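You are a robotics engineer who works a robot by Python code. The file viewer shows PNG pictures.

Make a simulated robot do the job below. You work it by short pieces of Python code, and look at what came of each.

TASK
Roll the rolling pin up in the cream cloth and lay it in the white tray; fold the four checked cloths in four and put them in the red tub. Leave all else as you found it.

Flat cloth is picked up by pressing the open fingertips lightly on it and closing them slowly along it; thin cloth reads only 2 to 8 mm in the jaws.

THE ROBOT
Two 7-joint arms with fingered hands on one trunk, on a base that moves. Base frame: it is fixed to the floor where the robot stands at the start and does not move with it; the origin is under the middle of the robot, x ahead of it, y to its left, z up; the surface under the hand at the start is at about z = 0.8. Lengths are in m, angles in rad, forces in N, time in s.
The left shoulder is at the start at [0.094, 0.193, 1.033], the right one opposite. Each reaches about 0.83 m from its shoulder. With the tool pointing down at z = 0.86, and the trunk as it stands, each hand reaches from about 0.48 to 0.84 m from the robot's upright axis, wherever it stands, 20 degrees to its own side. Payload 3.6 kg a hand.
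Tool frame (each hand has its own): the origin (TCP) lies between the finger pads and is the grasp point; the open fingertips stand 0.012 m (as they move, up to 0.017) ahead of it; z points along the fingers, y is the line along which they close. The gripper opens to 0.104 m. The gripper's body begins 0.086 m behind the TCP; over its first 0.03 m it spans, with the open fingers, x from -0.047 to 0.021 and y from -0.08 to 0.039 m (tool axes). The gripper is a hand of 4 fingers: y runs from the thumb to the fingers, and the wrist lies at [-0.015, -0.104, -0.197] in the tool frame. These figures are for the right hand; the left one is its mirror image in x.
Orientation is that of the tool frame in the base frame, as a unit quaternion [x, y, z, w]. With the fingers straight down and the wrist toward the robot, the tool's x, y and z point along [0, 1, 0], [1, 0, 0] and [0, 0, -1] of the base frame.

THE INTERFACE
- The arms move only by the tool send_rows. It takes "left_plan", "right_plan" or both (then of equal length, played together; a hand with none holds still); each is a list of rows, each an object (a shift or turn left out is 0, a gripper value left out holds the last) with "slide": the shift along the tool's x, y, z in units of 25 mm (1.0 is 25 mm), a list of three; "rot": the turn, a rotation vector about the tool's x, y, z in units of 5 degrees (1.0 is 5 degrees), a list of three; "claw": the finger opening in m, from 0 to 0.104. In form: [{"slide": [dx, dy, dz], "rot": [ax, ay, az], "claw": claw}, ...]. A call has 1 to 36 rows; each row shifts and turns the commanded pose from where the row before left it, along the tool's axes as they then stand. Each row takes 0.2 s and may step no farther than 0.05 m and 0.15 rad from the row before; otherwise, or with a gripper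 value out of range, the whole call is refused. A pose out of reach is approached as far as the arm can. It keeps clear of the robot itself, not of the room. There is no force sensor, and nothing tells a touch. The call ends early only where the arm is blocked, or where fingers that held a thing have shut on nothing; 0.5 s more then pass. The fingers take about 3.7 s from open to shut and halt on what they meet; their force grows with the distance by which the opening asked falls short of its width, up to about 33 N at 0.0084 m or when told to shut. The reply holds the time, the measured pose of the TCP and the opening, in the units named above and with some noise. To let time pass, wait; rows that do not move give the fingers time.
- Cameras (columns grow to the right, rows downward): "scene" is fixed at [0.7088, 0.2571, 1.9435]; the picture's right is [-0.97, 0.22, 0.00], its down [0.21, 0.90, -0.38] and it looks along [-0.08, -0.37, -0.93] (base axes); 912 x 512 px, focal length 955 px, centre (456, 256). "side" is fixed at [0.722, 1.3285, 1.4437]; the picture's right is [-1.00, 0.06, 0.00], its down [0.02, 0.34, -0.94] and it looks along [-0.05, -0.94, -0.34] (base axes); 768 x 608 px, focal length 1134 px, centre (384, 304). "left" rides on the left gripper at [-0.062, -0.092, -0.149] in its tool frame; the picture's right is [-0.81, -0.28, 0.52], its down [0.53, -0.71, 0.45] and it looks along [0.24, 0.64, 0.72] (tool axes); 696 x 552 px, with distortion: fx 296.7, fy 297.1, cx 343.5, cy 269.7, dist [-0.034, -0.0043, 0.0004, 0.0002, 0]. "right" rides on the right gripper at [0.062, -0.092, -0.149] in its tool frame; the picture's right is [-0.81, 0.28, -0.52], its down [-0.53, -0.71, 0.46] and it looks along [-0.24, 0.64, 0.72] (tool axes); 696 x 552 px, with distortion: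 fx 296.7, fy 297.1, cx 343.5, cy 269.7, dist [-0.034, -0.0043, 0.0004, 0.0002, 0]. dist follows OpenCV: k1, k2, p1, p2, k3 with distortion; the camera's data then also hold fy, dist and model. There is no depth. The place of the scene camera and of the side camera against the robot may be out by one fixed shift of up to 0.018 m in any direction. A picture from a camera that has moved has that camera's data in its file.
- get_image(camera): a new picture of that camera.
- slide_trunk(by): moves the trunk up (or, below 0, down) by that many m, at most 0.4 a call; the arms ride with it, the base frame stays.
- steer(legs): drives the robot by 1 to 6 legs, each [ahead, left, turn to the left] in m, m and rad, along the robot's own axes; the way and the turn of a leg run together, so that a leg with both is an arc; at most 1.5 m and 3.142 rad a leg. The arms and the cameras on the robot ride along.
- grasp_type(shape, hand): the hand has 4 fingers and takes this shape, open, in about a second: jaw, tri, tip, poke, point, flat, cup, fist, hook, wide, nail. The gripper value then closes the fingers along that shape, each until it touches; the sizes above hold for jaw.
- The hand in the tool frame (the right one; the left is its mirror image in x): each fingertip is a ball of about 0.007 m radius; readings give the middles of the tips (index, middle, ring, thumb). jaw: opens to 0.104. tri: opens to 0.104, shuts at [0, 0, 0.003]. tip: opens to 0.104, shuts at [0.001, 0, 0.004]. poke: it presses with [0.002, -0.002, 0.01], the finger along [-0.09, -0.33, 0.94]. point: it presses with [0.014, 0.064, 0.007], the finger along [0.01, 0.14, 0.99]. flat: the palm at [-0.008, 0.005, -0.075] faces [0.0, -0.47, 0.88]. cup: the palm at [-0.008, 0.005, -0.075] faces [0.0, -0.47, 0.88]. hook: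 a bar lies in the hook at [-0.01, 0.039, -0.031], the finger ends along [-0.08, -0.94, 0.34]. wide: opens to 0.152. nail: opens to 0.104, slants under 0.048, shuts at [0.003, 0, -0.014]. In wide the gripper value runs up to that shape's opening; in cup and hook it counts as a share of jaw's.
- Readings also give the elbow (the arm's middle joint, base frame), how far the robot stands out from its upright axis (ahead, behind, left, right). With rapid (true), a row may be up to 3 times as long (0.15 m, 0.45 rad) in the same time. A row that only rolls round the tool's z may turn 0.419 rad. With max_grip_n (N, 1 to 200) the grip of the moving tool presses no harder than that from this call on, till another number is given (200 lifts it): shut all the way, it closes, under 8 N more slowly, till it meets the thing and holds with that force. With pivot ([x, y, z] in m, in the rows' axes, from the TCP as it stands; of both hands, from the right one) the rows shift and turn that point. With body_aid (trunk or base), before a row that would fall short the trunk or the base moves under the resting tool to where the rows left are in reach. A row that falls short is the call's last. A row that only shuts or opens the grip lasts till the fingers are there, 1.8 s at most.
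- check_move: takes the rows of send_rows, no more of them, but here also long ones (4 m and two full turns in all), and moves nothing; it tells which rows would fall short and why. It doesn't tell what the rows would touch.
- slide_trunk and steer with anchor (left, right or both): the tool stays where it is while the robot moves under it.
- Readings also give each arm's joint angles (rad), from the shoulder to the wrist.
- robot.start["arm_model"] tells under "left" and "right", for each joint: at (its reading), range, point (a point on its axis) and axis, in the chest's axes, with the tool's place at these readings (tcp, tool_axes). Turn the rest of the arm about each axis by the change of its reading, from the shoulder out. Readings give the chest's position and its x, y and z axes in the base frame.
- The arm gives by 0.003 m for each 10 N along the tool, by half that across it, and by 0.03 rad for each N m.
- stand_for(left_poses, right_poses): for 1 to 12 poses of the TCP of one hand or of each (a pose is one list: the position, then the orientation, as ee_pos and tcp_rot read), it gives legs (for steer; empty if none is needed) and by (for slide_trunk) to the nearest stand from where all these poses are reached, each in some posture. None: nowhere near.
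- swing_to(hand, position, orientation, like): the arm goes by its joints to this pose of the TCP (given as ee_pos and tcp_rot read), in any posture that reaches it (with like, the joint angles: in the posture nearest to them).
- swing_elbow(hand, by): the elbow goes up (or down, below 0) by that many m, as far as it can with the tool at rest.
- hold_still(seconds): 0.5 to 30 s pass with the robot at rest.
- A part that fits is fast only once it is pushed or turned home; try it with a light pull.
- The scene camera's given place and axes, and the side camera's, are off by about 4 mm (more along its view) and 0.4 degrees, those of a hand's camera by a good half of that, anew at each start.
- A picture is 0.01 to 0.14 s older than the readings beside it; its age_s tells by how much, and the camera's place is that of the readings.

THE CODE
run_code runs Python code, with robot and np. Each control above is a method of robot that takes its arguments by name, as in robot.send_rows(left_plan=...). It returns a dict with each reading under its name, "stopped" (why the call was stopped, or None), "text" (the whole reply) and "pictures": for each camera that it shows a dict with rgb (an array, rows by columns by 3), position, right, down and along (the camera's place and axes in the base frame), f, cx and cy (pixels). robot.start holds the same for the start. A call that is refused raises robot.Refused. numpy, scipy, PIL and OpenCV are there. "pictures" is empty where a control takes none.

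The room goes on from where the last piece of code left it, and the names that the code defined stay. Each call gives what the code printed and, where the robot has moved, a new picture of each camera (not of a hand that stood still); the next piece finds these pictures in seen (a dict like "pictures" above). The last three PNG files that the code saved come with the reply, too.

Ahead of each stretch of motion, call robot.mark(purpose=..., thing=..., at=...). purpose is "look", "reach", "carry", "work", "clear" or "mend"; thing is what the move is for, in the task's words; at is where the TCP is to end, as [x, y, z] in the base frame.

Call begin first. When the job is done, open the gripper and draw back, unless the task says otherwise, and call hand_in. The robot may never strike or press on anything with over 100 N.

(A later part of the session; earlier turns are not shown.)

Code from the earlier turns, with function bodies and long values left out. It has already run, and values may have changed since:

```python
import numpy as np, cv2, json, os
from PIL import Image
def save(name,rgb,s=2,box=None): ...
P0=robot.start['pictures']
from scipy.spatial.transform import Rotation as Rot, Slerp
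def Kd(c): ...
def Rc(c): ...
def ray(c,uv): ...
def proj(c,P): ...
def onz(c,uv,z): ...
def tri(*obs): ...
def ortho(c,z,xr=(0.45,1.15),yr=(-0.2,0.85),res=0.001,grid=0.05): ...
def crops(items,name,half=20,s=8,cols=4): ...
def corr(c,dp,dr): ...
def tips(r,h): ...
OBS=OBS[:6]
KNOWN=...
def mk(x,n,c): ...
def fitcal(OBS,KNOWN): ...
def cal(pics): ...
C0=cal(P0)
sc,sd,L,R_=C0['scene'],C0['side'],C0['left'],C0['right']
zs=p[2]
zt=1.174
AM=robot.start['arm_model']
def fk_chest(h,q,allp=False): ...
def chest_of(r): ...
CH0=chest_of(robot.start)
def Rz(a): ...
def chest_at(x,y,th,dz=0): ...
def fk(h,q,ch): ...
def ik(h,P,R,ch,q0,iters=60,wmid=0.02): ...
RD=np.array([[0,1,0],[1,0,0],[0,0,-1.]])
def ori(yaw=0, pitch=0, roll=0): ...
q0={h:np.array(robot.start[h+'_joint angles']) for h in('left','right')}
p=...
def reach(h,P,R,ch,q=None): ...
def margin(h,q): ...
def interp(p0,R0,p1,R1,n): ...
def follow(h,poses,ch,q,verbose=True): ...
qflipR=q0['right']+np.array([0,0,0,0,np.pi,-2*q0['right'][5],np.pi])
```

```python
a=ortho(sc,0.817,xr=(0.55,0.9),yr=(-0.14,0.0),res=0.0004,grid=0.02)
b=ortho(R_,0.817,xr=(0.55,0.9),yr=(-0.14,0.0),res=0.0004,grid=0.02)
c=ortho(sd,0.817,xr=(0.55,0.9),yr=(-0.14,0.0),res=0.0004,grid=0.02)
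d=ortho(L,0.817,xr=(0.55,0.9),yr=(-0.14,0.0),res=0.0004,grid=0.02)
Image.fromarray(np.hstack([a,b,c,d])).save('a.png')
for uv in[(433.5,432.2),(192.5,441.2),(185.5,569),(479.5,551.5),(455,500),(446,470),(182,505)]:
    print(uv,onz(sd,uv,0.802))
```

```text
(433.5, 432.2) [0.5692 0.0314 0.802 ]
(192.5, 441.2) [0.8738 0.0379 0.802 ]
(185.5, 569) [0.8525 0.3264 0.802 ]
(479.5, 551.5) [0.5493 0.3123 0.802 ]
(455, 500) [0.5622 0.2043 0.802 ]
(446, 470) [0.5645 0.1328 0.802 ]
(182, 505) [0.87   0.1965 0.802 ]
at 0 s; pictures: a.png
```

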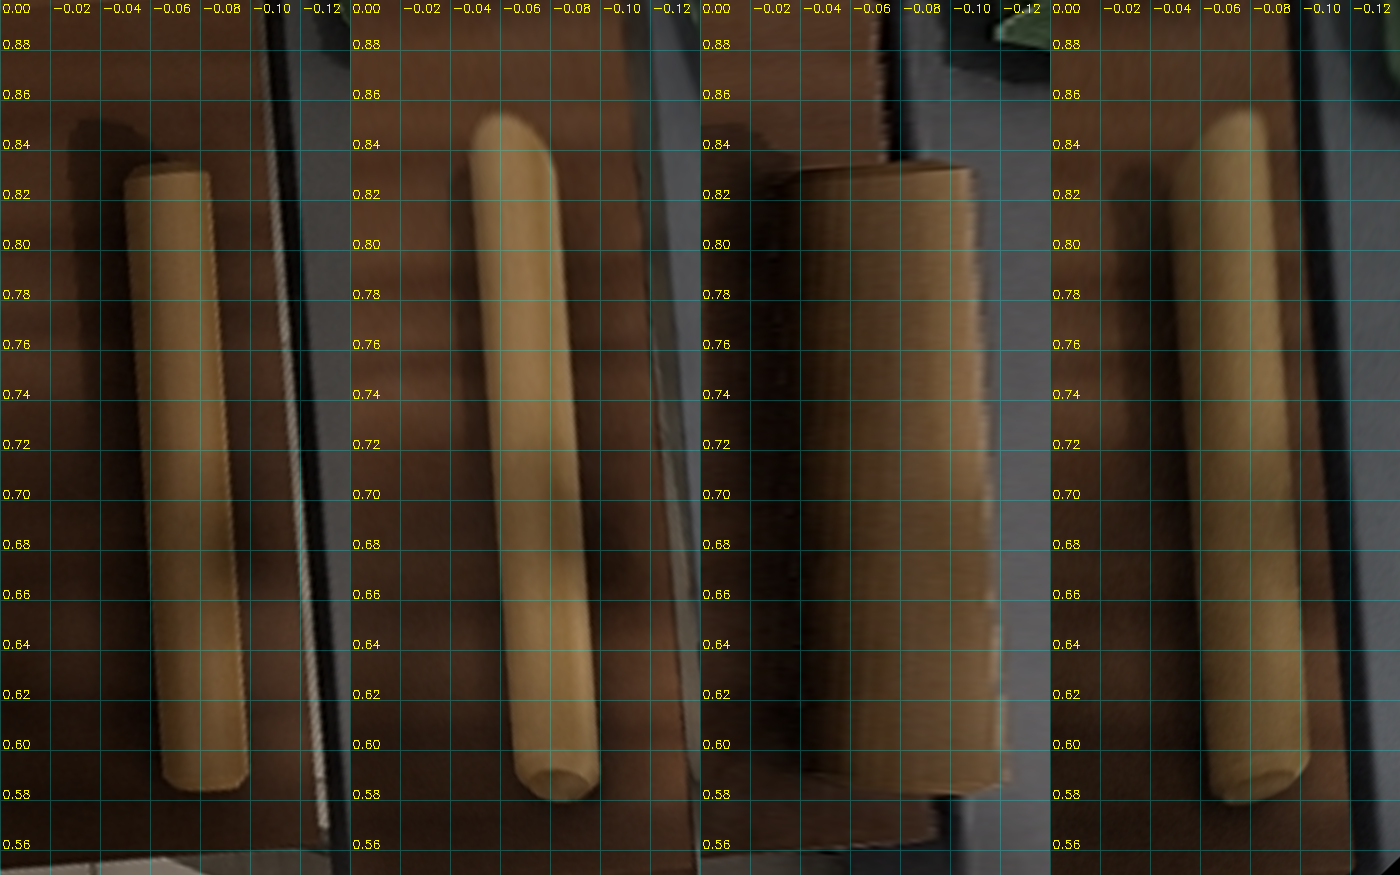

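```python
from scipy.interpolate import PchipInterpolator
HS=('left','right')
ST=robot.start; CMD={}; TIPLOG=[]
def meas(h,r=None):
    r=r or ST; return np.array(r[h+'_ee_pos'],float),Rot.from_quat(r[h+'_tcp_rot']).as_matrix()
CLAW={'left':0.104,'right':0.104}
def sync(hs=HS):
    for h in hs: CMD[h]=meas(h)
sync()
def upd(r):
    global ST
    ST=r
    for h in HS: TIPLOG.append((h,r[h+'_shape'],r[h+'_width'],np.array(r[h+'_fingertips'])))
    return r
def ypr(R):
    e=Rot.from_matrix(R@RD.T).as_euler('ZYX',degrees=True); return np.array([e[0],-e[1],e[2]]).round(1)
def status(hs=HS):
    print('t=%.1f stopped=%s base=%s'%(ST['time'],ST['stopped'],ST['robot x, y, heading']))
    for h in hs:
        p,R=meas(h); q=np.array(ST[h+'_joint angles'])
        print(' ',h,p,'ypr',ypr(R),'meas-cmd mm',((p-CMD[h][0])*1000).round(1),'deg',np.degrees(Rot.from_matrix(R@CMD[h][1].T).as_rotvec()).round(1),'w',ST[h+'_width'],'q',q.round(2),'elb',ST[h+'_elbow'])
def build(way,n=None,v=0.035,w=0.12,smooth=True):
    # way: {hand:[(p,R,claw),...]} ; None entries keep the previous value
    full={}
    for h,l in way.items():
        p,R=CMD[h];c=CLAW[h];f=[(p,R,c)]
        for x in l:
            x=tuple(x)+(None,)*(3-len(x))
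            p=p if x[0] is None else np.array(x[0],float);R=R if x[1] is None else x[1];c=c if x[2] is None else x[2];f.append((p,R,c))
        full[h]=f
    K=len(next(iter(full.values())))-1
    vs=list(v) if np.ndim(v) else [v]*K
    ns=list(n) if n is not None else [None]*K
    for k in range(K):
        if ns[k] is None:
            ns[k]=max(1,int(np.ceil(max(max(np.linalg.norm(f[k+1][0]-f[k][0])/vs[k],Rot.from_matrix(f[k][1].T@f[k+1][1]).magnitude()/w) for f in full.values())-1e-6)))
    while True:
        T=np.r_[0,np.cumsum(ns)];t=np.arange(0,T[-1]+1);out={};bad=None
        for h,f in full.items():
            Rm=f[len(f)//2][1]
            Y=np.array([np.r_[p,Rot.from_matrix(R@Rm.T).as_rotvec()] for p,R,c in f])
            y=PchipInterpolator(T,Y)(t) if smooth and K>1 else np.stack([np.interp(t,T,Y[:,i]) for i in range(6)],1)
            cs=np.interp(t,T,[x[2] for x in f])
            out[h]=[(y[i,:3],Rot.from_rotvec(y[i,3:]).as_matrix()@Rm,cs[i]) for i in range(len(t))]
            for i in range(1,len(t)):
                a,b=out[h][i-1],out[h][i]
                if np.linalg.norm(b[0]-a[0])>0.049 or Rot.from_matrix(a[1].T@b[1]).magnitude()>0.147: bad=np.searchsorted(T,i)-1
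        if bad is None: return out
        ns[bad]+=1
def torows(seq):
    rows=[]
    for a,b in zip(seq[:-1],seq[1:]):
        rows.append({'slide':[float(x) for x in a[1].T@(b[0]-a[0])/0.025],'rot':[float(x) for x in Rot.from_matrix(a[1].T@b[1]).as_rotvec()/np.radians(5)],'claw':float(np.clip(b[2],0,0.104))})
    return rows
def check(seqs):
    N=len(next(iter(seqs.values())))-1; st=int(np.ceil(N/36))
    idx=list(range(0,N,st))+[N]
    r=robot.check_move(**{h+'_plan':torows([s[i] for i in idx]) for h,s in seqs.items()}); return r['text']
def play(seqs,quiet=False,**kw):
    N=len(next(iter(seqs.values())))-1; k=int(np.ceil(N/36)); B=np.linspace(0,N,k+1).round().astype(int)
    for i,j in zip(B[:-1],B[1:]):
        r=upd(robot.send_rows(**{h+'_plan':torows(s[i:j+1]) for h,s in seqs.items()},**kw))
        for h,s in seqs.items(): CMD[h]=(s[j][0],s[j][1]);CLAW[h]=s[j][2]
        if r['stopped']:
            print('STOPPED',r['text']); status(); sync(list(seqs)); raise RuntimeError('stopped')
    if not quiet: print('rows',N); status(list(seqs))
    return r
def go(n=None,v=0.035,w=0.12,smooth=True,dry=False,kw={},quiet=False,**way):
    s=build(way,n,v,w,smooth)
    if dry: print('rows',len(next(iter(s.values())))-1,check(s)); return s
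    return play(s,quiet,**kw)
def drive(x,y,th,**kw):
    bx,by,bt=ST['robot x, y, heading']; dth=th-bt
    d=Rz(-(bt+dth/2))@np.array([x-bx,y-by,0]); k=1 if abs(dth)<1e-4 else (dth/2)/np.sin(dth/2)
    r=upd(robot.steer(legs=[[float(d[0]*k),float(d[1]*k),float(dth)]],**kw)); sync(); status(); return r
robot.mark(purpose='reach',thing='rolling pin',at=[0.711,-0.0745,0.82])
r=drive(0.06,0.11,0.06)
print(r['text'])
s=go(right=[((0.68,-0.075,0.93),ori(-70),0.075),((0.711,-0.0745,0.88),ori(-86.2),0.068),((0.711,-0.0745,0.82),)],dry=True)
```

```text
t=1.9 stopped=None base=[0.0612, 0.1073, 0.064]
  left [0.5609 0.3058 0.9584] ypr [ 3.4 -0.  -0.2] meas-cmd mm [0. 0. 0.] deg [0. 0. 0.] w 0.1036 q [ 2.16  0.93 -1.08  2.16  1.2  -1.71  1.1 ] elb [0.337, 0.551, 1.038]
  right [ 0.5781 -0.0945  0.9805] ypr [ 3.5 -0.   0. ] meas-cmd mm [0. 0. 0.] deg [0. 0. 0.] w 0.1036 q [ 2.1   1.08 -0.92  2.13 -1.87  1.71 -2.23] elb [0.35, -0.333, 1.033]
time: 1.9
left_ee_pos: [0.5609, 0.3058, 0.9584]
left_tcp_rot: [0.686, 0.728, -0.001, 0.001]
left_width: 0.1036
left_shape: jaw
left_fingertips: [[-0.0057, 0.0577, 0.0025], [0.0116, 0.0587, 0.0045], [0.0281, 0.0602, 0.0], [0.0003, -0.0592, 0.002]]
left_joint angles: [2.162, 0.927, -1.077, 2.157, 1.197, -1.714, 1.101]
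left_elbow: [0.337, 0.551, 1.038]
right_ee_pos: [0.5781, -0.0945, 0.9805]
right_tcp_rot: [0.685, 0.728, 0.0, 0.0]
right_width: 0.1036
right_shape: jaw
right_fingertips: [[0.0058, 0.0575, 0.0034], [-0.0107, 0.0588, 0.0039], [-0.0276, 0.0591, 0.0005], [0.0009, -0.0594, 0.002]]
right_joint angles: [2.098, 1.082, -0.916, 2.129, -1.868, 1.714, -2.229]
right_elbow: [0.35, -0.333, 1.033]
trunk travel left (down, up): [-0.261, 0.276]
robot x, y, heading: [0.0612, 0.1073, 0.064]
stands out: [0.59, 0.29, 0.5, 0.53]
chest position: [0.1386, 0.1122, 1.0448]
chest axes: [[0.8053, 0.0483, -0.5909], [-0.06, 0.9982, -0.0002], [0.5899, 0.0356, 0.8067]]
rows 16 every row is in reach
right fingertips at the last pose, as now bent (base frame): [[0.721, -0.132, 0.817], [0.704, -0.134, 0.816], [0.687, -0.136, 0.82], [0.707, -0.016, 0.818]]
at 2 s; pictures: scene, right, left, side
```

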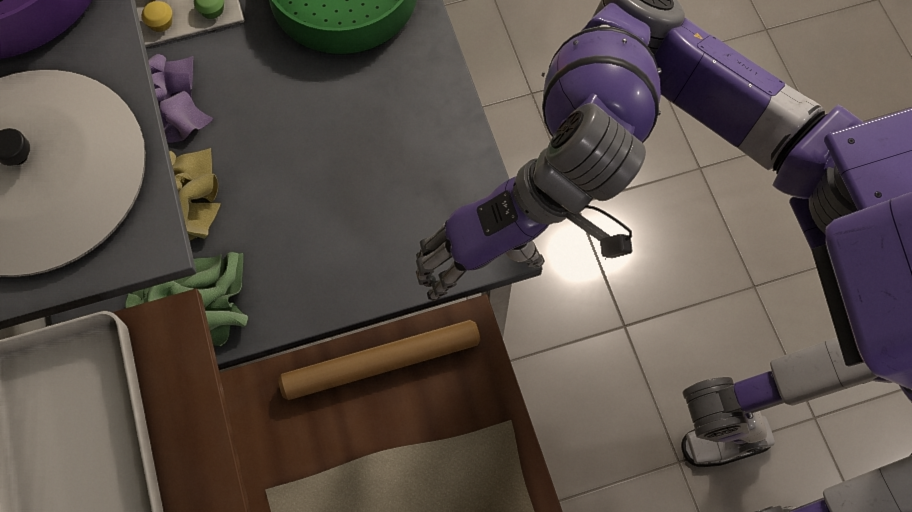

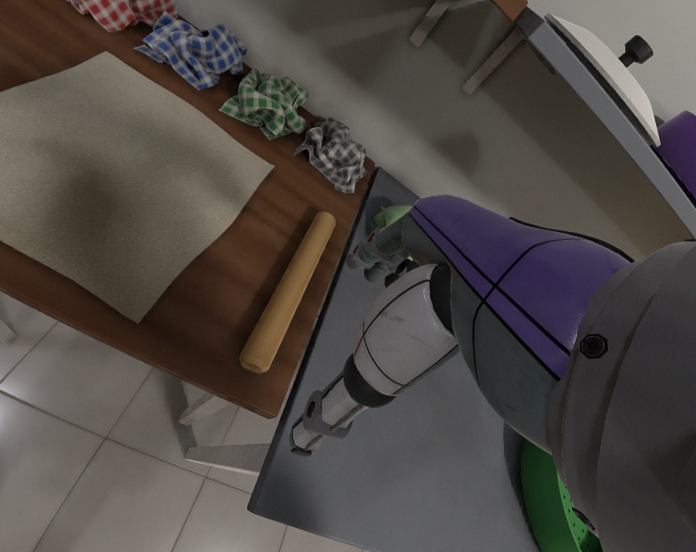

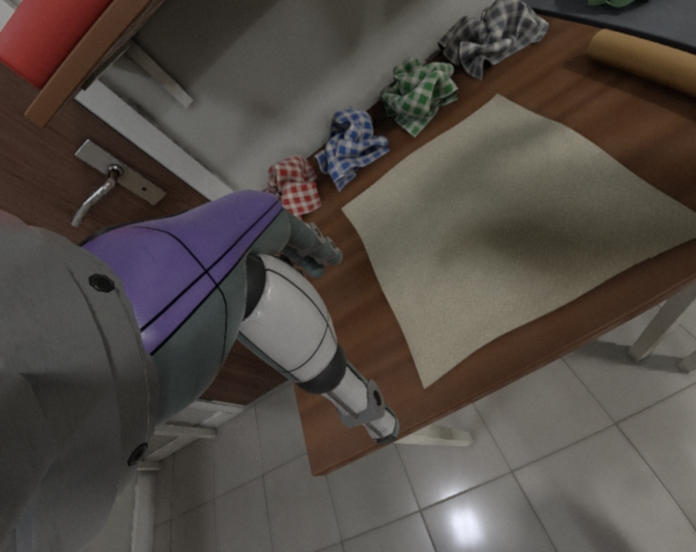

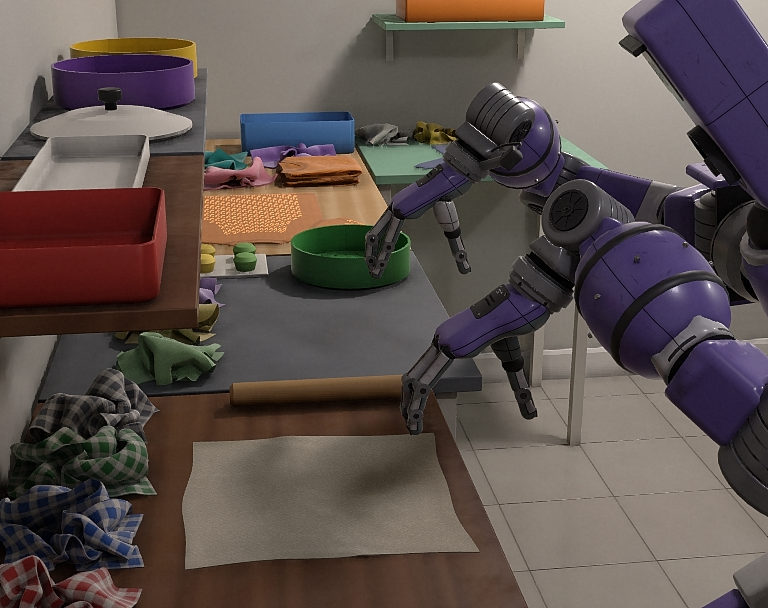

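```python
P1=dict(seen);L1,R1=P1['left'],P1['right'];sd0=P0['side']
crops([(L1,(498,94),'B'),(L1,(342,208),'C'),(L1,(425,388),'D'),(L1,(414,137),'g'),
(R1,(138,322),'A'),(R1,(274,167),'B'),(R1,(107,51),'C'),(R1,(219,109),'g'),
(R1,(248,510),'grey'),(R1,(273,417),'brown'),(sd0,(185.5,569),'C'),(sd0,(479.5,551.5),'D'),
(R1,(378,167),'E'),(sd0,(156.5,494.5),'g'),(P0['left'],(327.5,177),'g'),(P0['right'],(154,37.3),'g')],'a.png')
```

```text
at 2 s; pictures: a.png
```

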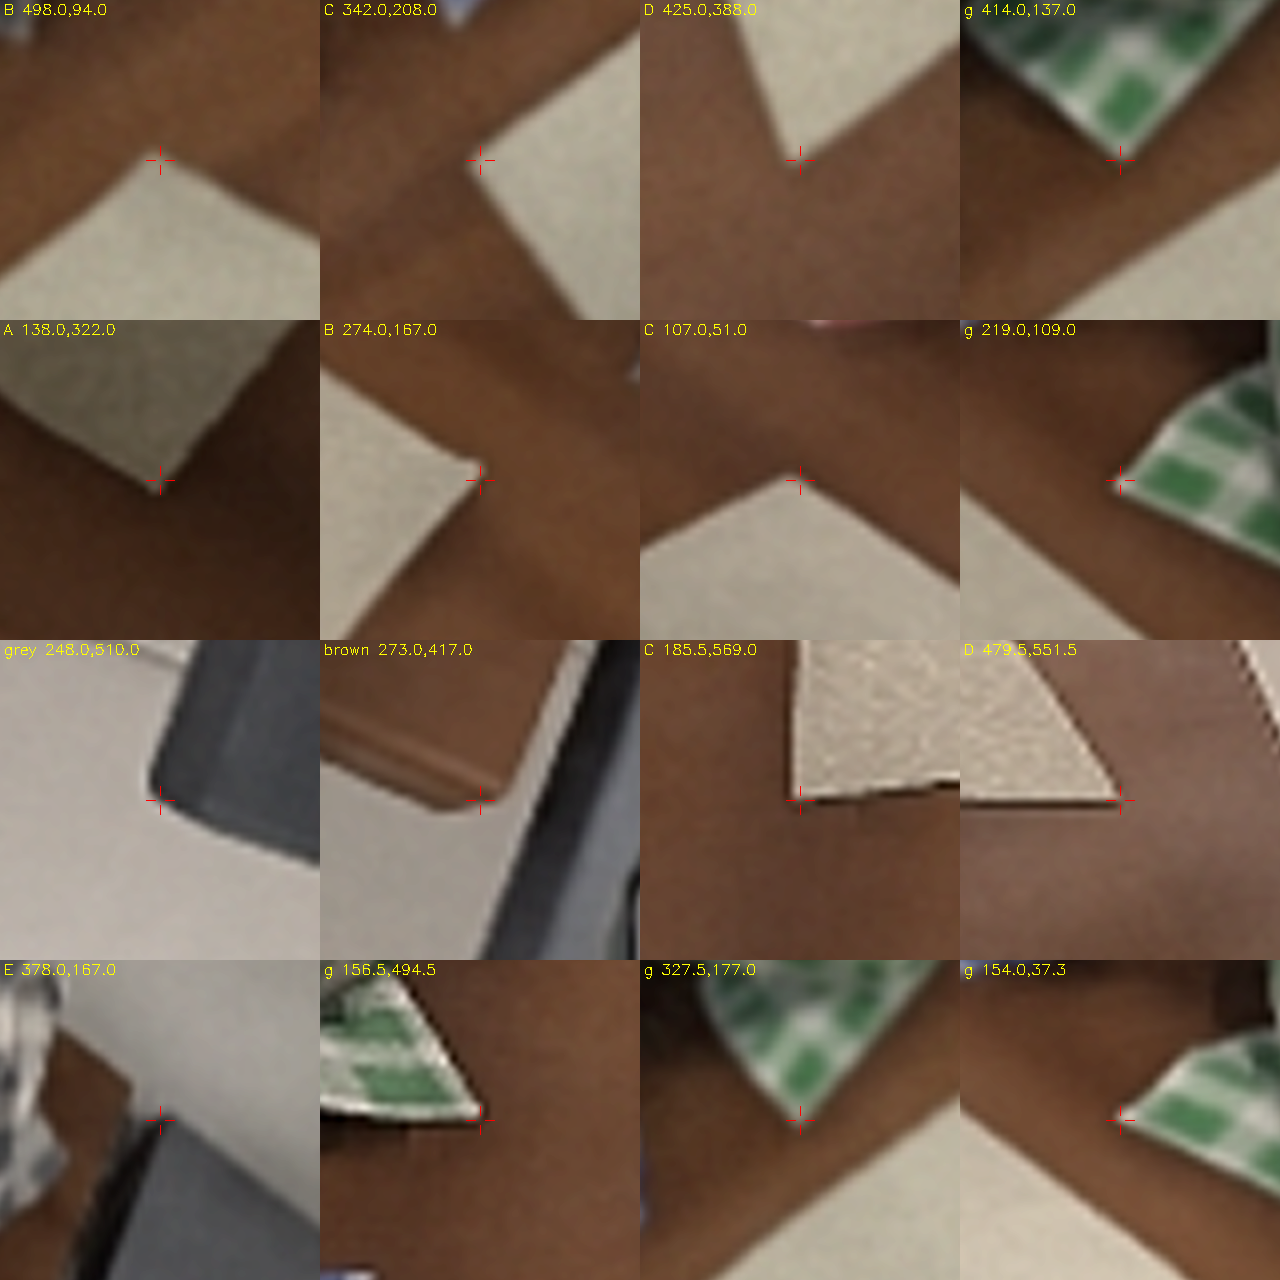

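```python
OBS[0]+= [('right',R1,(137.7,323.7))]
OBS[1]+= [('left',L1,(496.8,92.6)),('right',R1,(275.2,165.5))]
OBS[3]+= [('right',R1,(276,415.5))]
OBS[4]+= [('right',R1,(378.7,166))]
OBS[5]+= [('left',L1,(414.2,137.4)),('right',R1,(217.6,109.7))]
OBS.append([('left',L1,(340.3,208)),('right',R1,(106,50)),('side',sd0,(184.6,568.8))])
OBS.append([('left',L1,(424,389.2)),('side',sd0,(479.3,551.5))])
s=fitcal(OBS,KNOWN);CAL=s.x[:27]
print(CAL[:3]);print(CAL[3:].reshape(4,6));print(s.x[27:].reshape(-1,3));print(s.fun[27:].round(1))
C0=cal(P0);C1=cal(P1)
print(tri((C0['scene'],(477,333)),(C0['side'],(415,387)),(C0['right'],(172,242)),(C1['right'],(254,364))))
a=ortho(C0['scene'],0.817,xr=(0.55,0.9),yr=(-0.14,0.0),res=0.0004,grid=0.02)
b=ortho(C1['right'],0.817,xr=(0.55,0.9),yr=(-0.14,0.0),res=0.0004,grid=0.02)
Image.fromarray(np.hstack([a,b])).save('a.png')
Image.fromarray(np.hstack([ortho(C1[n],.802,xr=(.5,1.1),yr=(-.1,.5),res=0.0008) for n in('left','right')])).save('b.png')
```

```text
[-0.0136  0.0067  0.0073]
[[ 0.0004 -0.0002 -0.0008 -0.0002 -0.0027 -0.0008]
 [ 0.0002  0.0001 -0.0012  0.0051 -0.0016 -0.0008]
 [-0.0002  0.0013 -0.0016  0.0016 -0.0011 -0.0017]
 [ 0.0001 -0.0013  0.0031 -0.0022 -0.0004  0.0014]]
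[[ 0.5698  0.0306  0.8004]
 [ 0.8738  0.0478  0.8054]
 [ 0.4798 -0.1546  0.7957]
 [ 0.5609 -0.1343  0.7991]
 [ 1.0953 -0.1018  0.8001]
 [ 0.9027  0.1732  0.8015]
 [ 0.8538  0.3307  0.8029]
 [ 0.5485  0.3132  0.8009]]
[ 0.3 -1.  -0.8  0.1 -0.2  0.5 -0.3  0.2  0.  -0.4 -0.5  0.1  0.1 -0.  -0.2 -0.2 -0.4  0.2  0.4 -0.  -0.3 -0.1  1.4 -0.3  1.7  1.   1.2 -1.5 -1.2  1.1 -1.2
 -0.8  0.4  0.2 -1.   0.2  0.4  0.9  0.1  0.3  0.3 -0.6 -0.   0.4 -0.2  0.9 -0.9  0.2 -0.1 -0.1 -0.1 -0.6  0.9  0.1 -0.1  0.1  0.   0.1 -0.  -0.1 -0.1 -0.5
  0.5  0.1  0.5  0.5 -0.4 -0.1  0.4  0.4 -0.3 -0.  -0.5 -0.6 -0.6  0.1 -0.6  0.1]
(array([ 0.587 , -0.082 ,  0.8156]), array([0.002 , 0.0037, 0.0023, 0.003 ]))
at 2 s; pictures: a.png, b.png
```

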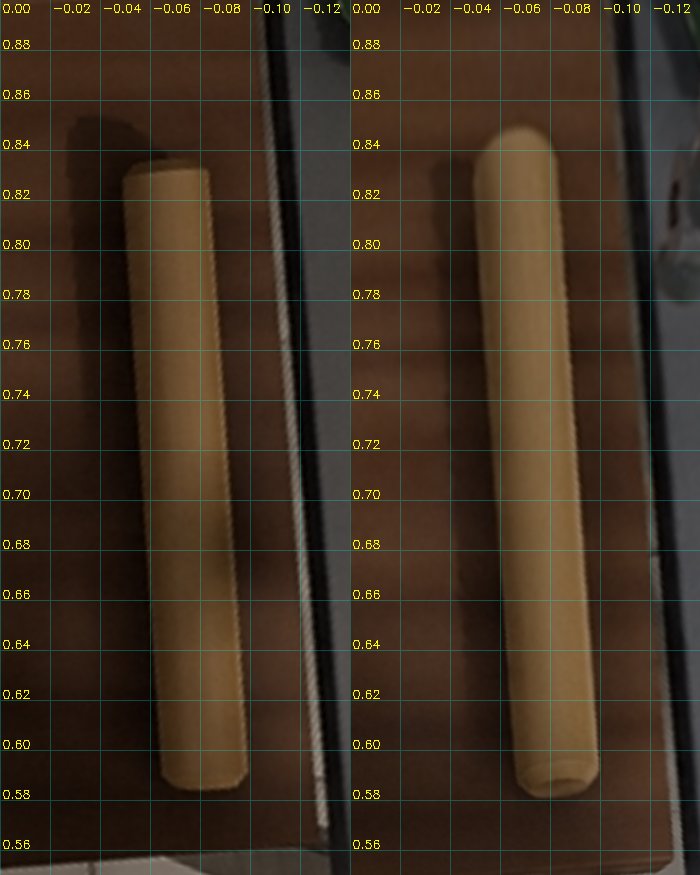

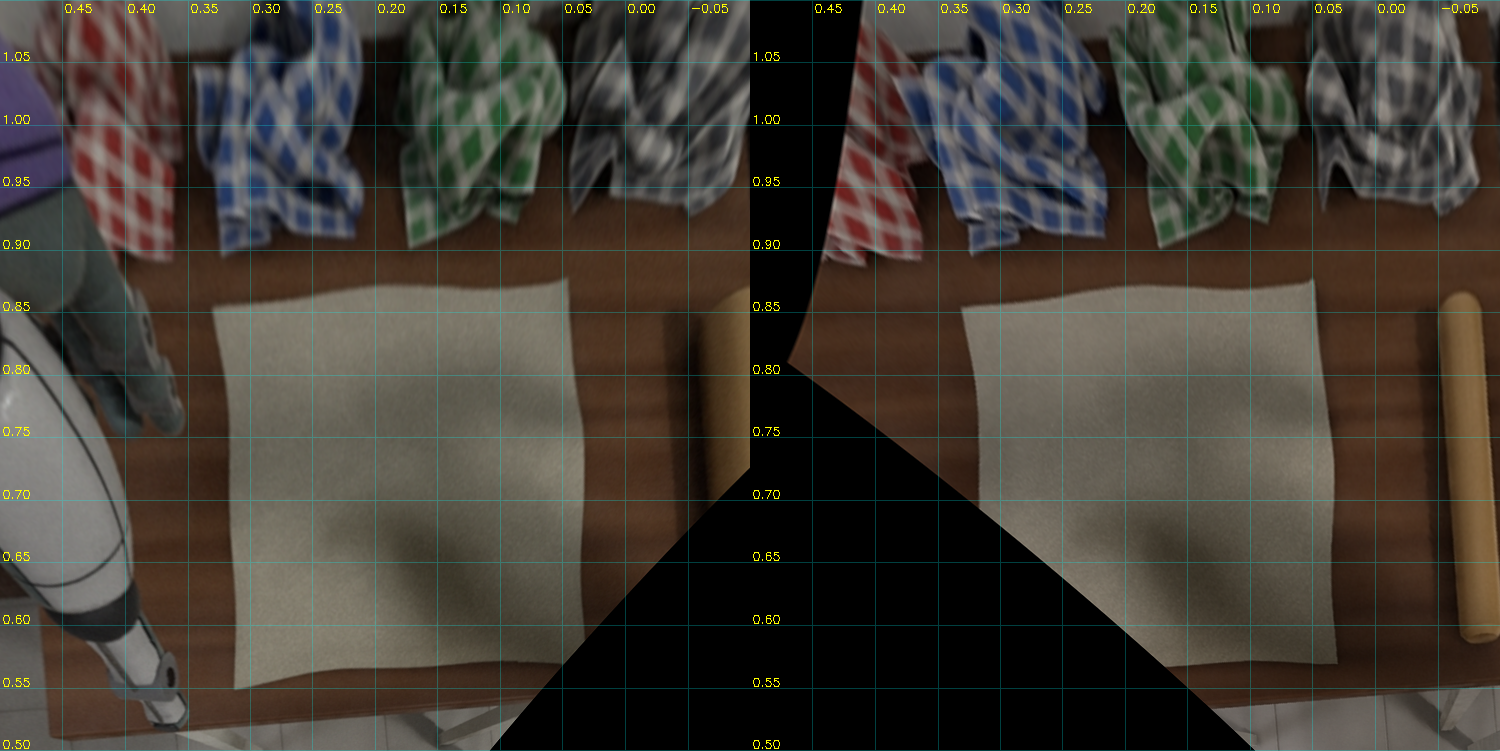

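```python
robot.mark(purpose='reach',thing='rolling pin',at=[0.713,-0.074,0.82])
go(right=[((0.685,-0.075,0.93),ori(-70),0.07),((0.713,-0.074,0.875),ori(-86.2),0.06),((0.713,-0.074,0.820),)],v=[0.035,0.025,0.015])
print(ST['right_fingertips'])
go(right=[(None,None,0.0)],n=[1],kw=dict(max_grip_n=15))
print(ST['right_fingertips'])
```

```text
rows 18
t=5.8 stopped=None base=[0.0614, 0.1076, 0.064]
  right [ 0.7131 -0.0739  0.8199] ypr [-86.1  -0.1  -0.1] meas-cmd mm [ 0.1  0.1 -0.1] deg [0.1 0.1 0.1] w 0.0596 q [ 2.39  0.36 -1.98  1.14 -1.75  1.76 -0.86] elb [0.469, -0.147, 1.077]
[[0.0059, 0.0361, 0.0044], [-0.0106, 0.037, 0.004], [-0.0271, 0.0376, -0.0004], [0.0, -0.0384, 0.003]]
rows 1
t=7.9 stopped=None base=[0.0614, 0.1076, 0.064]
  right [ 0.7129 -0.074   0.8203] ypr [-86.1  -0.1  -0.1] meas-cmd mm [-0.1  0.   0.3] deg [0.1 0.1 0.1] w 0.0255 q [ 2.39  0.36 -1.98  1.14 -1.75  1.76 -0.86] elb [0.469, -0.147, 1.077]
[[0.0059, 0.0178, 0.0036], [-0.0111, 0.0177, 0.0042], [-0.0288, 0.0177, 0.0003], [0.0002, -0.0241, 0.0028]]
at 8 s; pictures: scene, right, side
```

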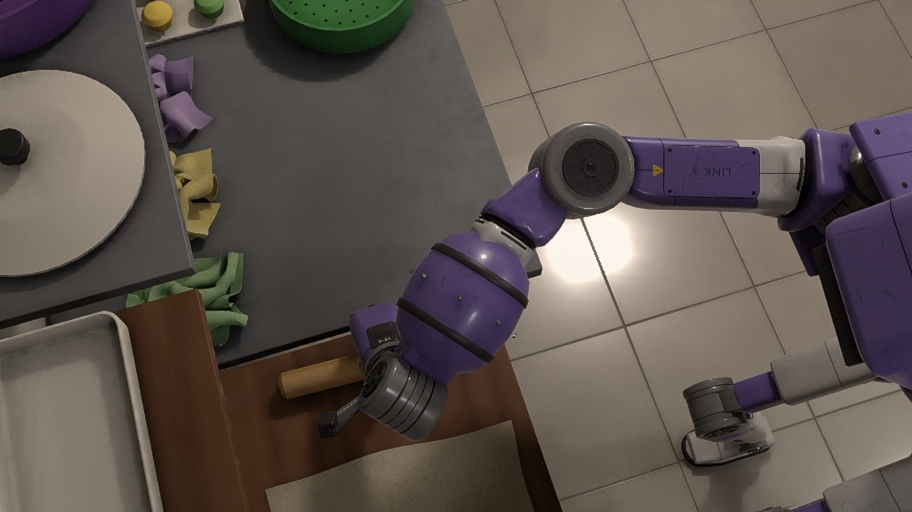

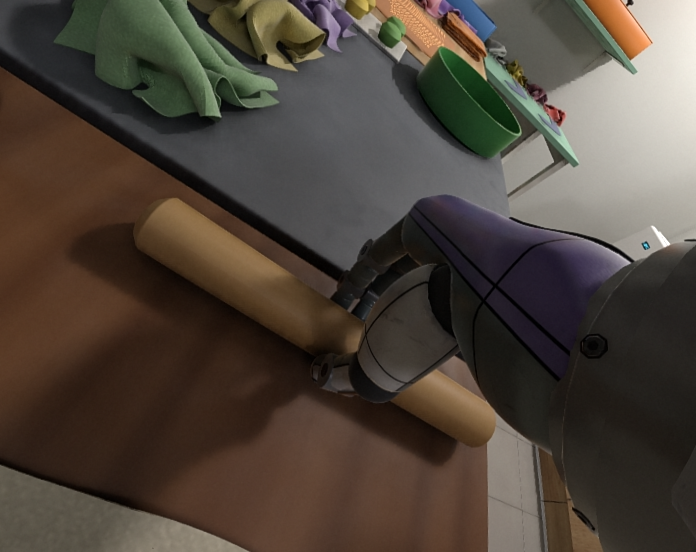

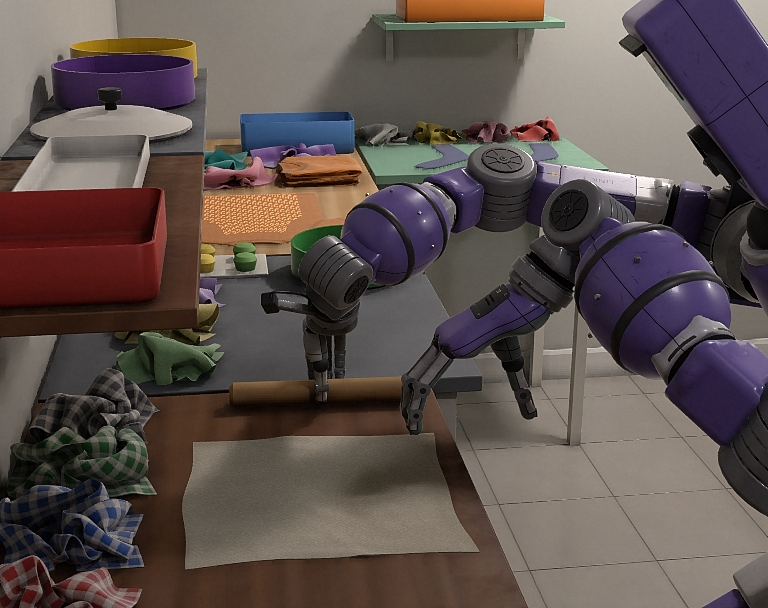

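```python
C=cal(seen)
def mark_pts(c,pts,box,s,gain=1.3):
    a=cv2.resize(np.ascontiguousarray(c['rgb'][box[1]:box[3],box[0]:box[2]]),None,fx=s,fy=s,interpolation=cv2.INTER_CUBIC)
    a=np.clip(a*float(gain),0,255).astype(np.uint8)
    if pts is not None and len(pts):
        for i,(u,v) in enumerate(proj(c,pts)):
            cv2.circle(a,(int((u-box[0]+.5)*s),int((v-box[1]+.5)*s)),3,(255,0,0),-1)
    return a
t=tips(ST,'right')
Image.fromarray(mark_pts(C['right'],t,(260,240,420,420),5,1.8)).save('a.png')
Image.fromarray(mark_pts(C['side'],t,(270,340,380,420),9,1.6)).save('b.png')
s=go(right=[((0.713,-0.07,0.86),),((0.68,0.10,0.875),ori(-25)),((0.661,0.179,0.855),ori(3.5)),((0.661,0.179,0.823),)],v=[0.02,0.035,0.035,0.012],dry=True)
```

```text
rows 21 every row is in reach
right fingertips at the last pose, as now bent (base frame): [[0.678, 0.186, 0.819], [0.679, 0.169, 0.819], [0.68, 0.152, 0.823], [0.637, 0.178, 0.82]]
at 8 s; pictures: scene, side, a.png, b.png
```

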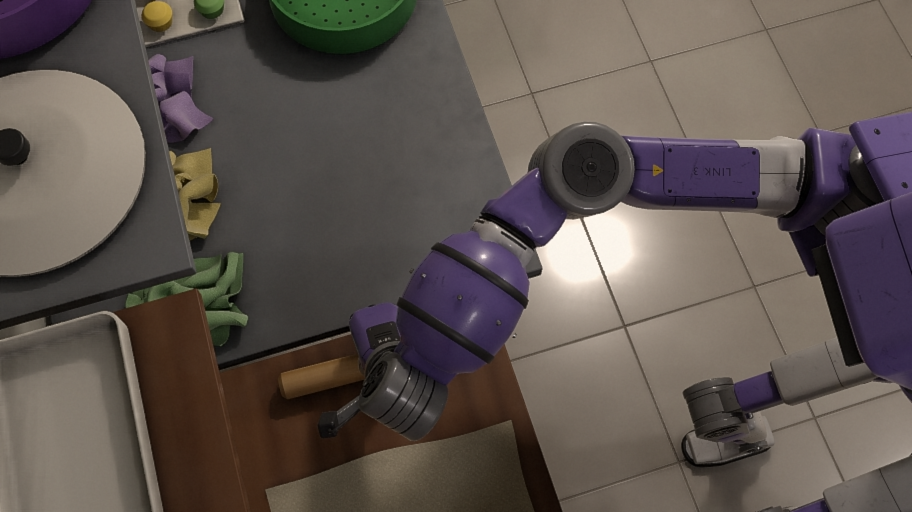

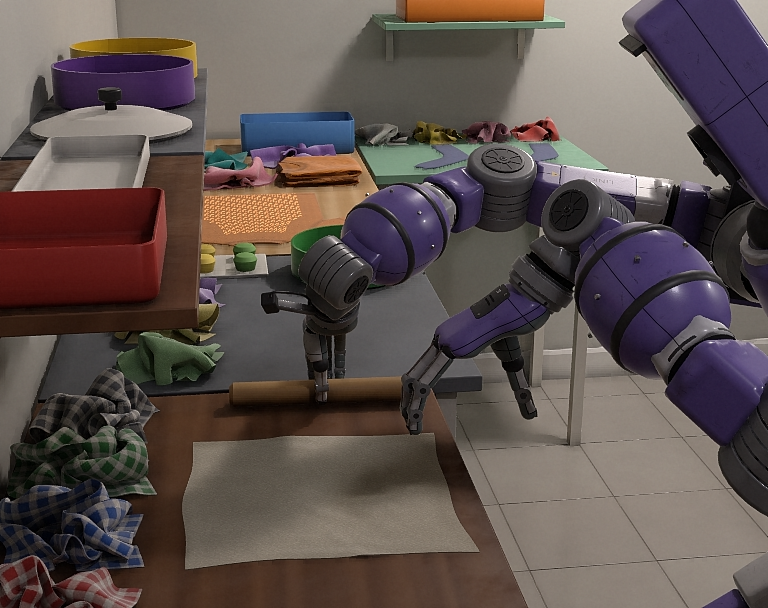

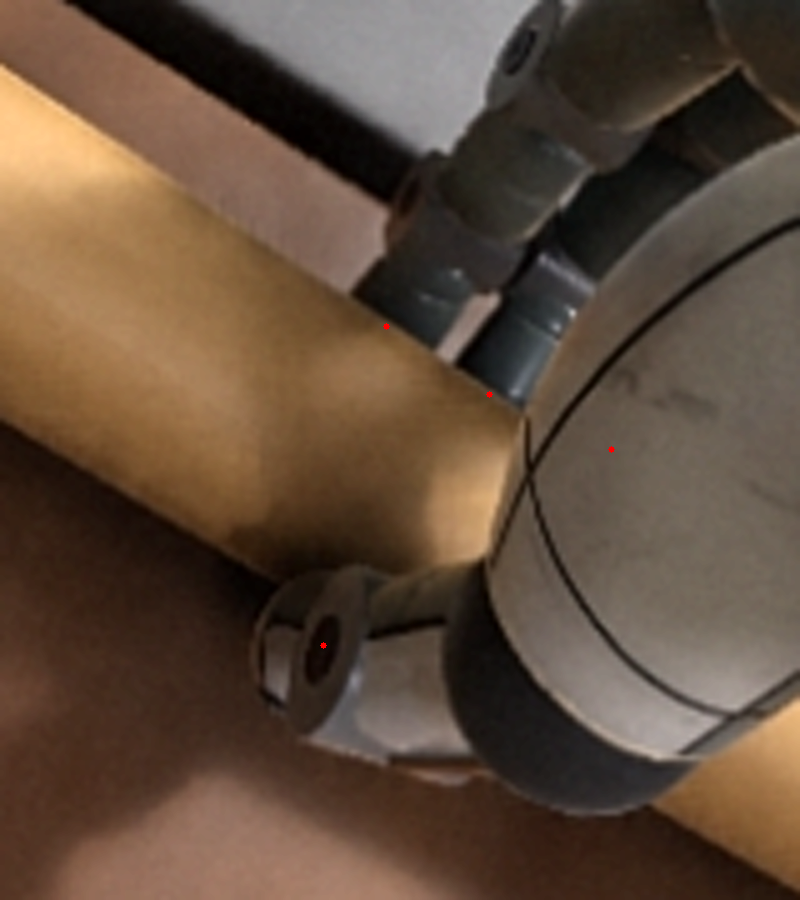

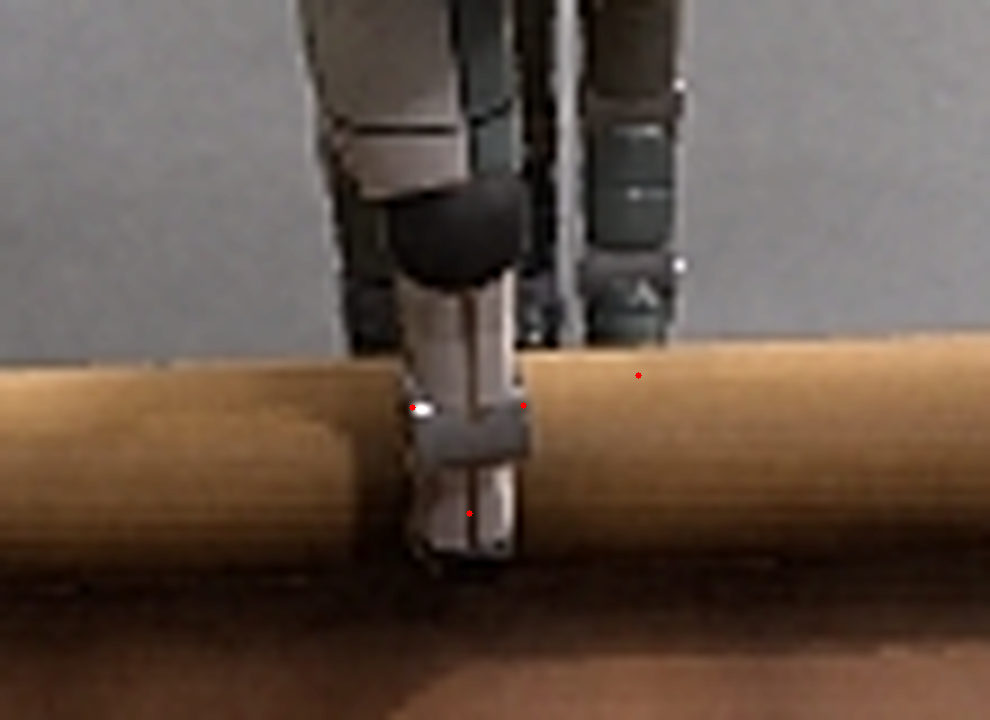

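```python
robot.mark(purpose='carry',thing='rolling pin',at=[0.661,0.179,0.823])
play(s)
print(ST['right_fingertips'])
```

```text
rows 21
t=12.5 stopped=None base=[0.0614, 0.1076, 0.064]
  right [0.6613 0.1792 0.8231] ypr [ 3.4 -0.2  0. ] meas-cmd mm [0.3 0.2 0.1] deg [-0.   0.2 -0.1] w 0.0253 q [ 2.42  0.24 -1.9   1.61 -2.04  1.19 -1.62] elb [0.472, -0.109, 1.092]
[[0.0059, 0.0178, 0.0036], [-0.0111, 0.0177, 0.0042], [-0.0271, 0.0179, 0.0008], [0.0001, -0.0242, 0.0026]]
at 13 s; pictures: scene, right, side
```

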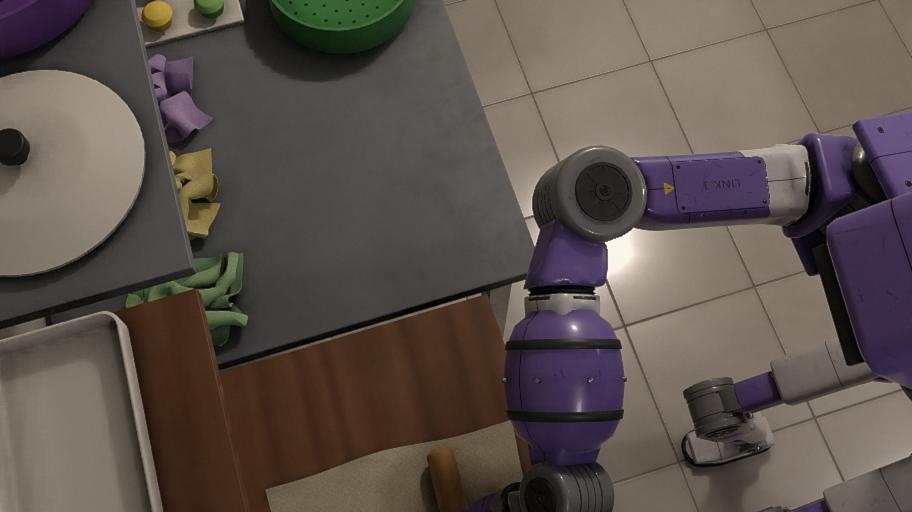

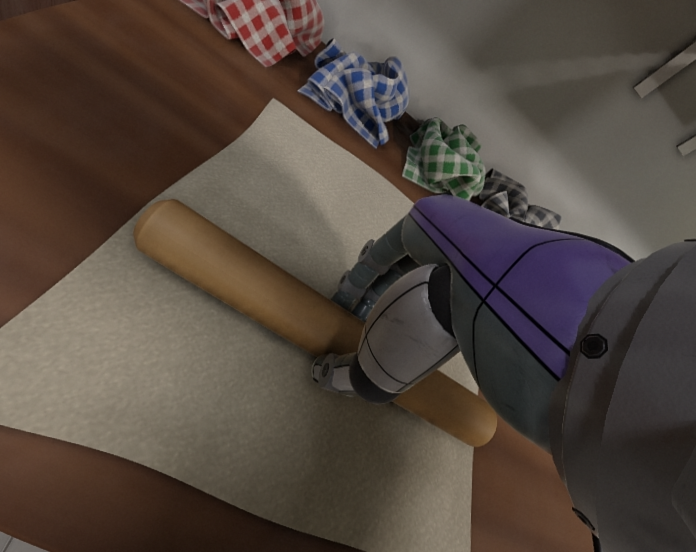

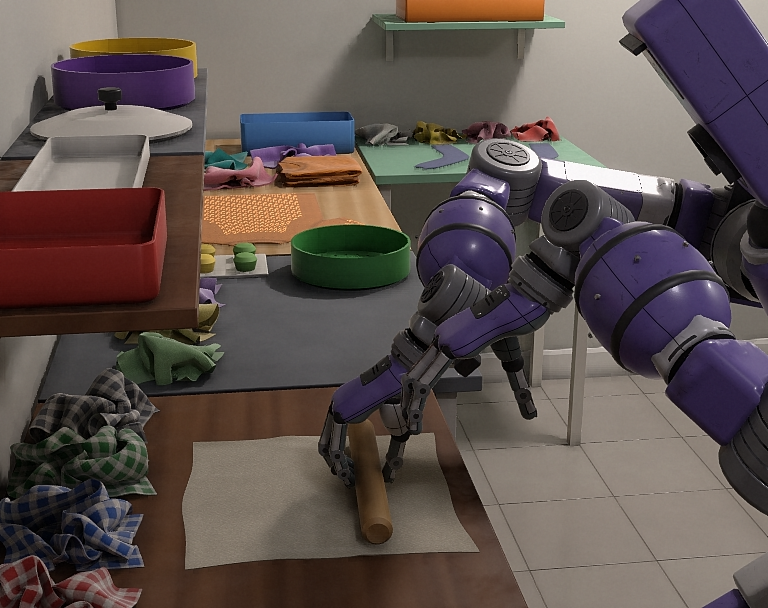

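```python
robot.mark(purpose='clear',thing='rolling pin',at=[0.655,0.17,0.865])
go(right=[(None,None,0.048)],n=[1],kw=dict(max_grip_n=200),quiet=True)
YW=3.5; F=Rz(np.radians(YW))@np.array([1.,0,0]); Z=np.array([0,0,1.])
eR=np.array([0.571,0.085,0]); eL=np.array([0.559,0.265,0])
pR=eR+F*0.0235; pL=eL+F*0.0235
robot.mark(purpose='reach',thing='cream cloth',at=list(pR+Z*0.811))
way=dict(right=[((0.659,0.175,0.862),None,0.046),(pR+Z*0.855+F*0.005,ori(YW,1.5),0.028),(pR+Z*0.822,),(pR+Z*0.8115,)],
 left=[((0.565,0.305,0.93),None,0.08),(pL+Z*0.86,ori(YW,1.5),0.04),(pL+Z*0.822,None,0.028),(pL+Z*0.8115,)])
s=go(n=[4,7,4,3],dry=True,**way)
play(s)
for h in HS: print(tips(ST,h))
```

```text
rows 18 every row is in reach
left fingertips at the last pose, as now bent (base frame): [[0.64, 0.264, 0.81], [0.64, 0.281, 0.809], [0.64, 0.298, 0.813], [0.523, 0.263, 0.808]]
right fingertips at the last pose, as now bent (base frame): [[0.624, 0.094, 0.808], [0.625, 0.077, 0.808], [0.627, 0.06, 0.812], [0.562, 0.084, 0.808]]
rows 18
t=18.0 stopped=None base=[0.0614, 0.1076, 0.064]
  right [0.5934 0.0864 0.8125] ypr [ 3.4  1.4 -0.1] meas-cmd mm [-1.1 -0.   1. ] deg [-0.1  0.1 -0.1] w 0.0286 q [ 2.46  0.57 -1.96  2.09 -2.2   1.26 -1.45] elb [0.445, -0.208, 1.095]
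  left [0.5824 0.2667 0.8138] ypr [3.5 1.4 0. ] meas-cmd mm [-0.1  0.3  2.3] deg [ 0.   0.1 -0. ] w 0.0268 q [ 1.87  0.84 -1.27  2.17  0.78 -1.52  1.24] elb [0.348, 0.533, 0.967]
[[0.6042 0.2615 0.811 ]
 [0.6027 0.279  0.8104]
 [0.6015 0.2945 0.8141]
 [0.5612 0.2652 0.8102]]
[[0.6142 0.0932 0.809 ]
 [0.6146 0.0768 0.8091]
 [0.617  0.0597 0.8133]
 [0.5723 0.0855 0.8089]]
at 18 s; pictures: scene, right, left, side
```

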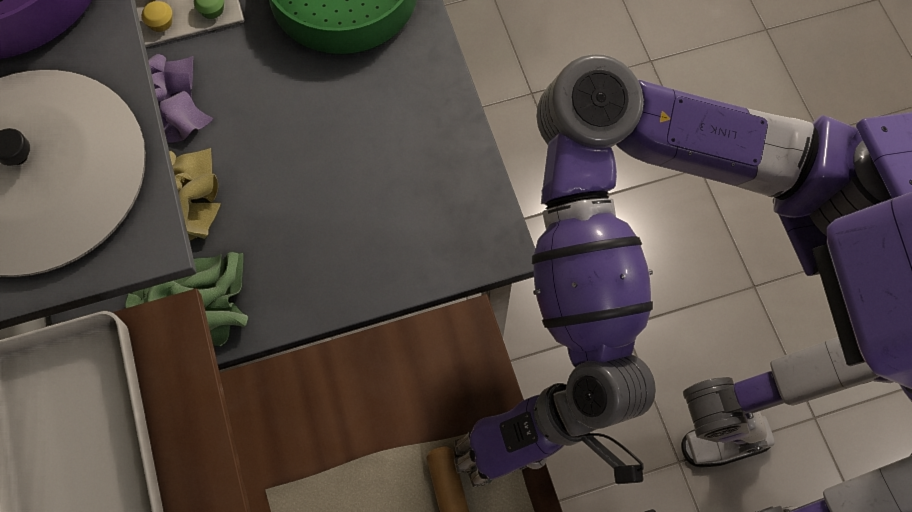

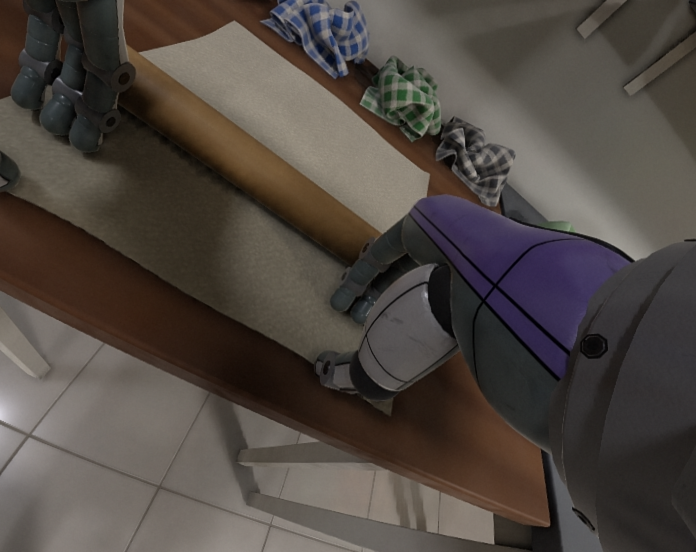

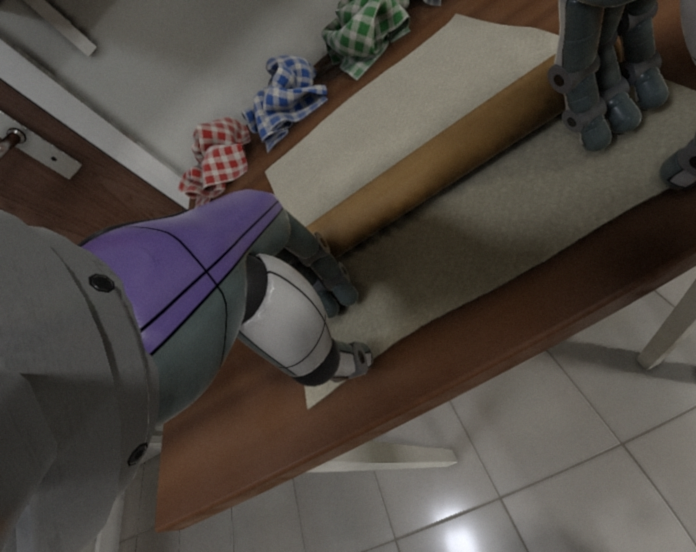

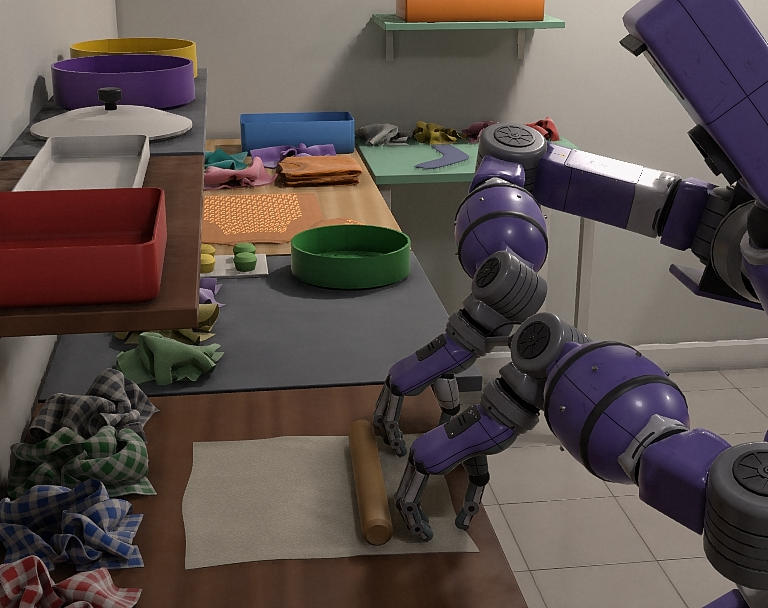

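```python
robot.mark(purpose='work',thing='cream cloth',at=list(pR+F*0.011+Z*0.812))
go(right=[(pR+F*0.011+Z*0.8115,None,0.003),(None,None,0.0)],left=[(pL+F*0.011+Z*0.8125,None,0.003),(None,None,0.0)],n=[7,3],smooth=False)
for h in HS: print(ST[h+'_fingertips'])
```

```text
rows 10
t=25.7 stopped=None base=[0.0614, 0.1076, 0.064]
  right [0.6052 0.0873 0.8126] ypr [ 3.4  1.4 -0.1] meas-cmd mm [-0.2  0.2  1.1] deg [-0.1  0.1 -0.1] w 0.0 q [ 2.46  0.56 -1.95  2.05 -2.19  1.24 -1.48] elb [0.447, -0.205, 1.093]
  left [0.5927 0.2672 0.813 ] ypr [3.5 1.4 0. ] meas-cmd mm [-0.7  0.1  0.5] deg [ 0.   0.1 -0. ] w 0.0022 q [ 1.87  0.83 -1.27  2.13  0.78 -1.5   1.22] elb [0.351, 0.53, 0.967]
[[-0.0068, 0.0095, 0.0037], [0.0086, 0.004, 0.0024], [0.0271, 0.0035, 0.0], [-0.0014, -0.0018, 0.0001]]
[[0.0063, 0.004, 0.005], [-0.0116, 0.0013, 0.0039], [-0.0283, 0.0006, 0.0004], [-0.0017, 0.0044, 0.0023]]
at 26 s; pictures: scene, right, left, side
```

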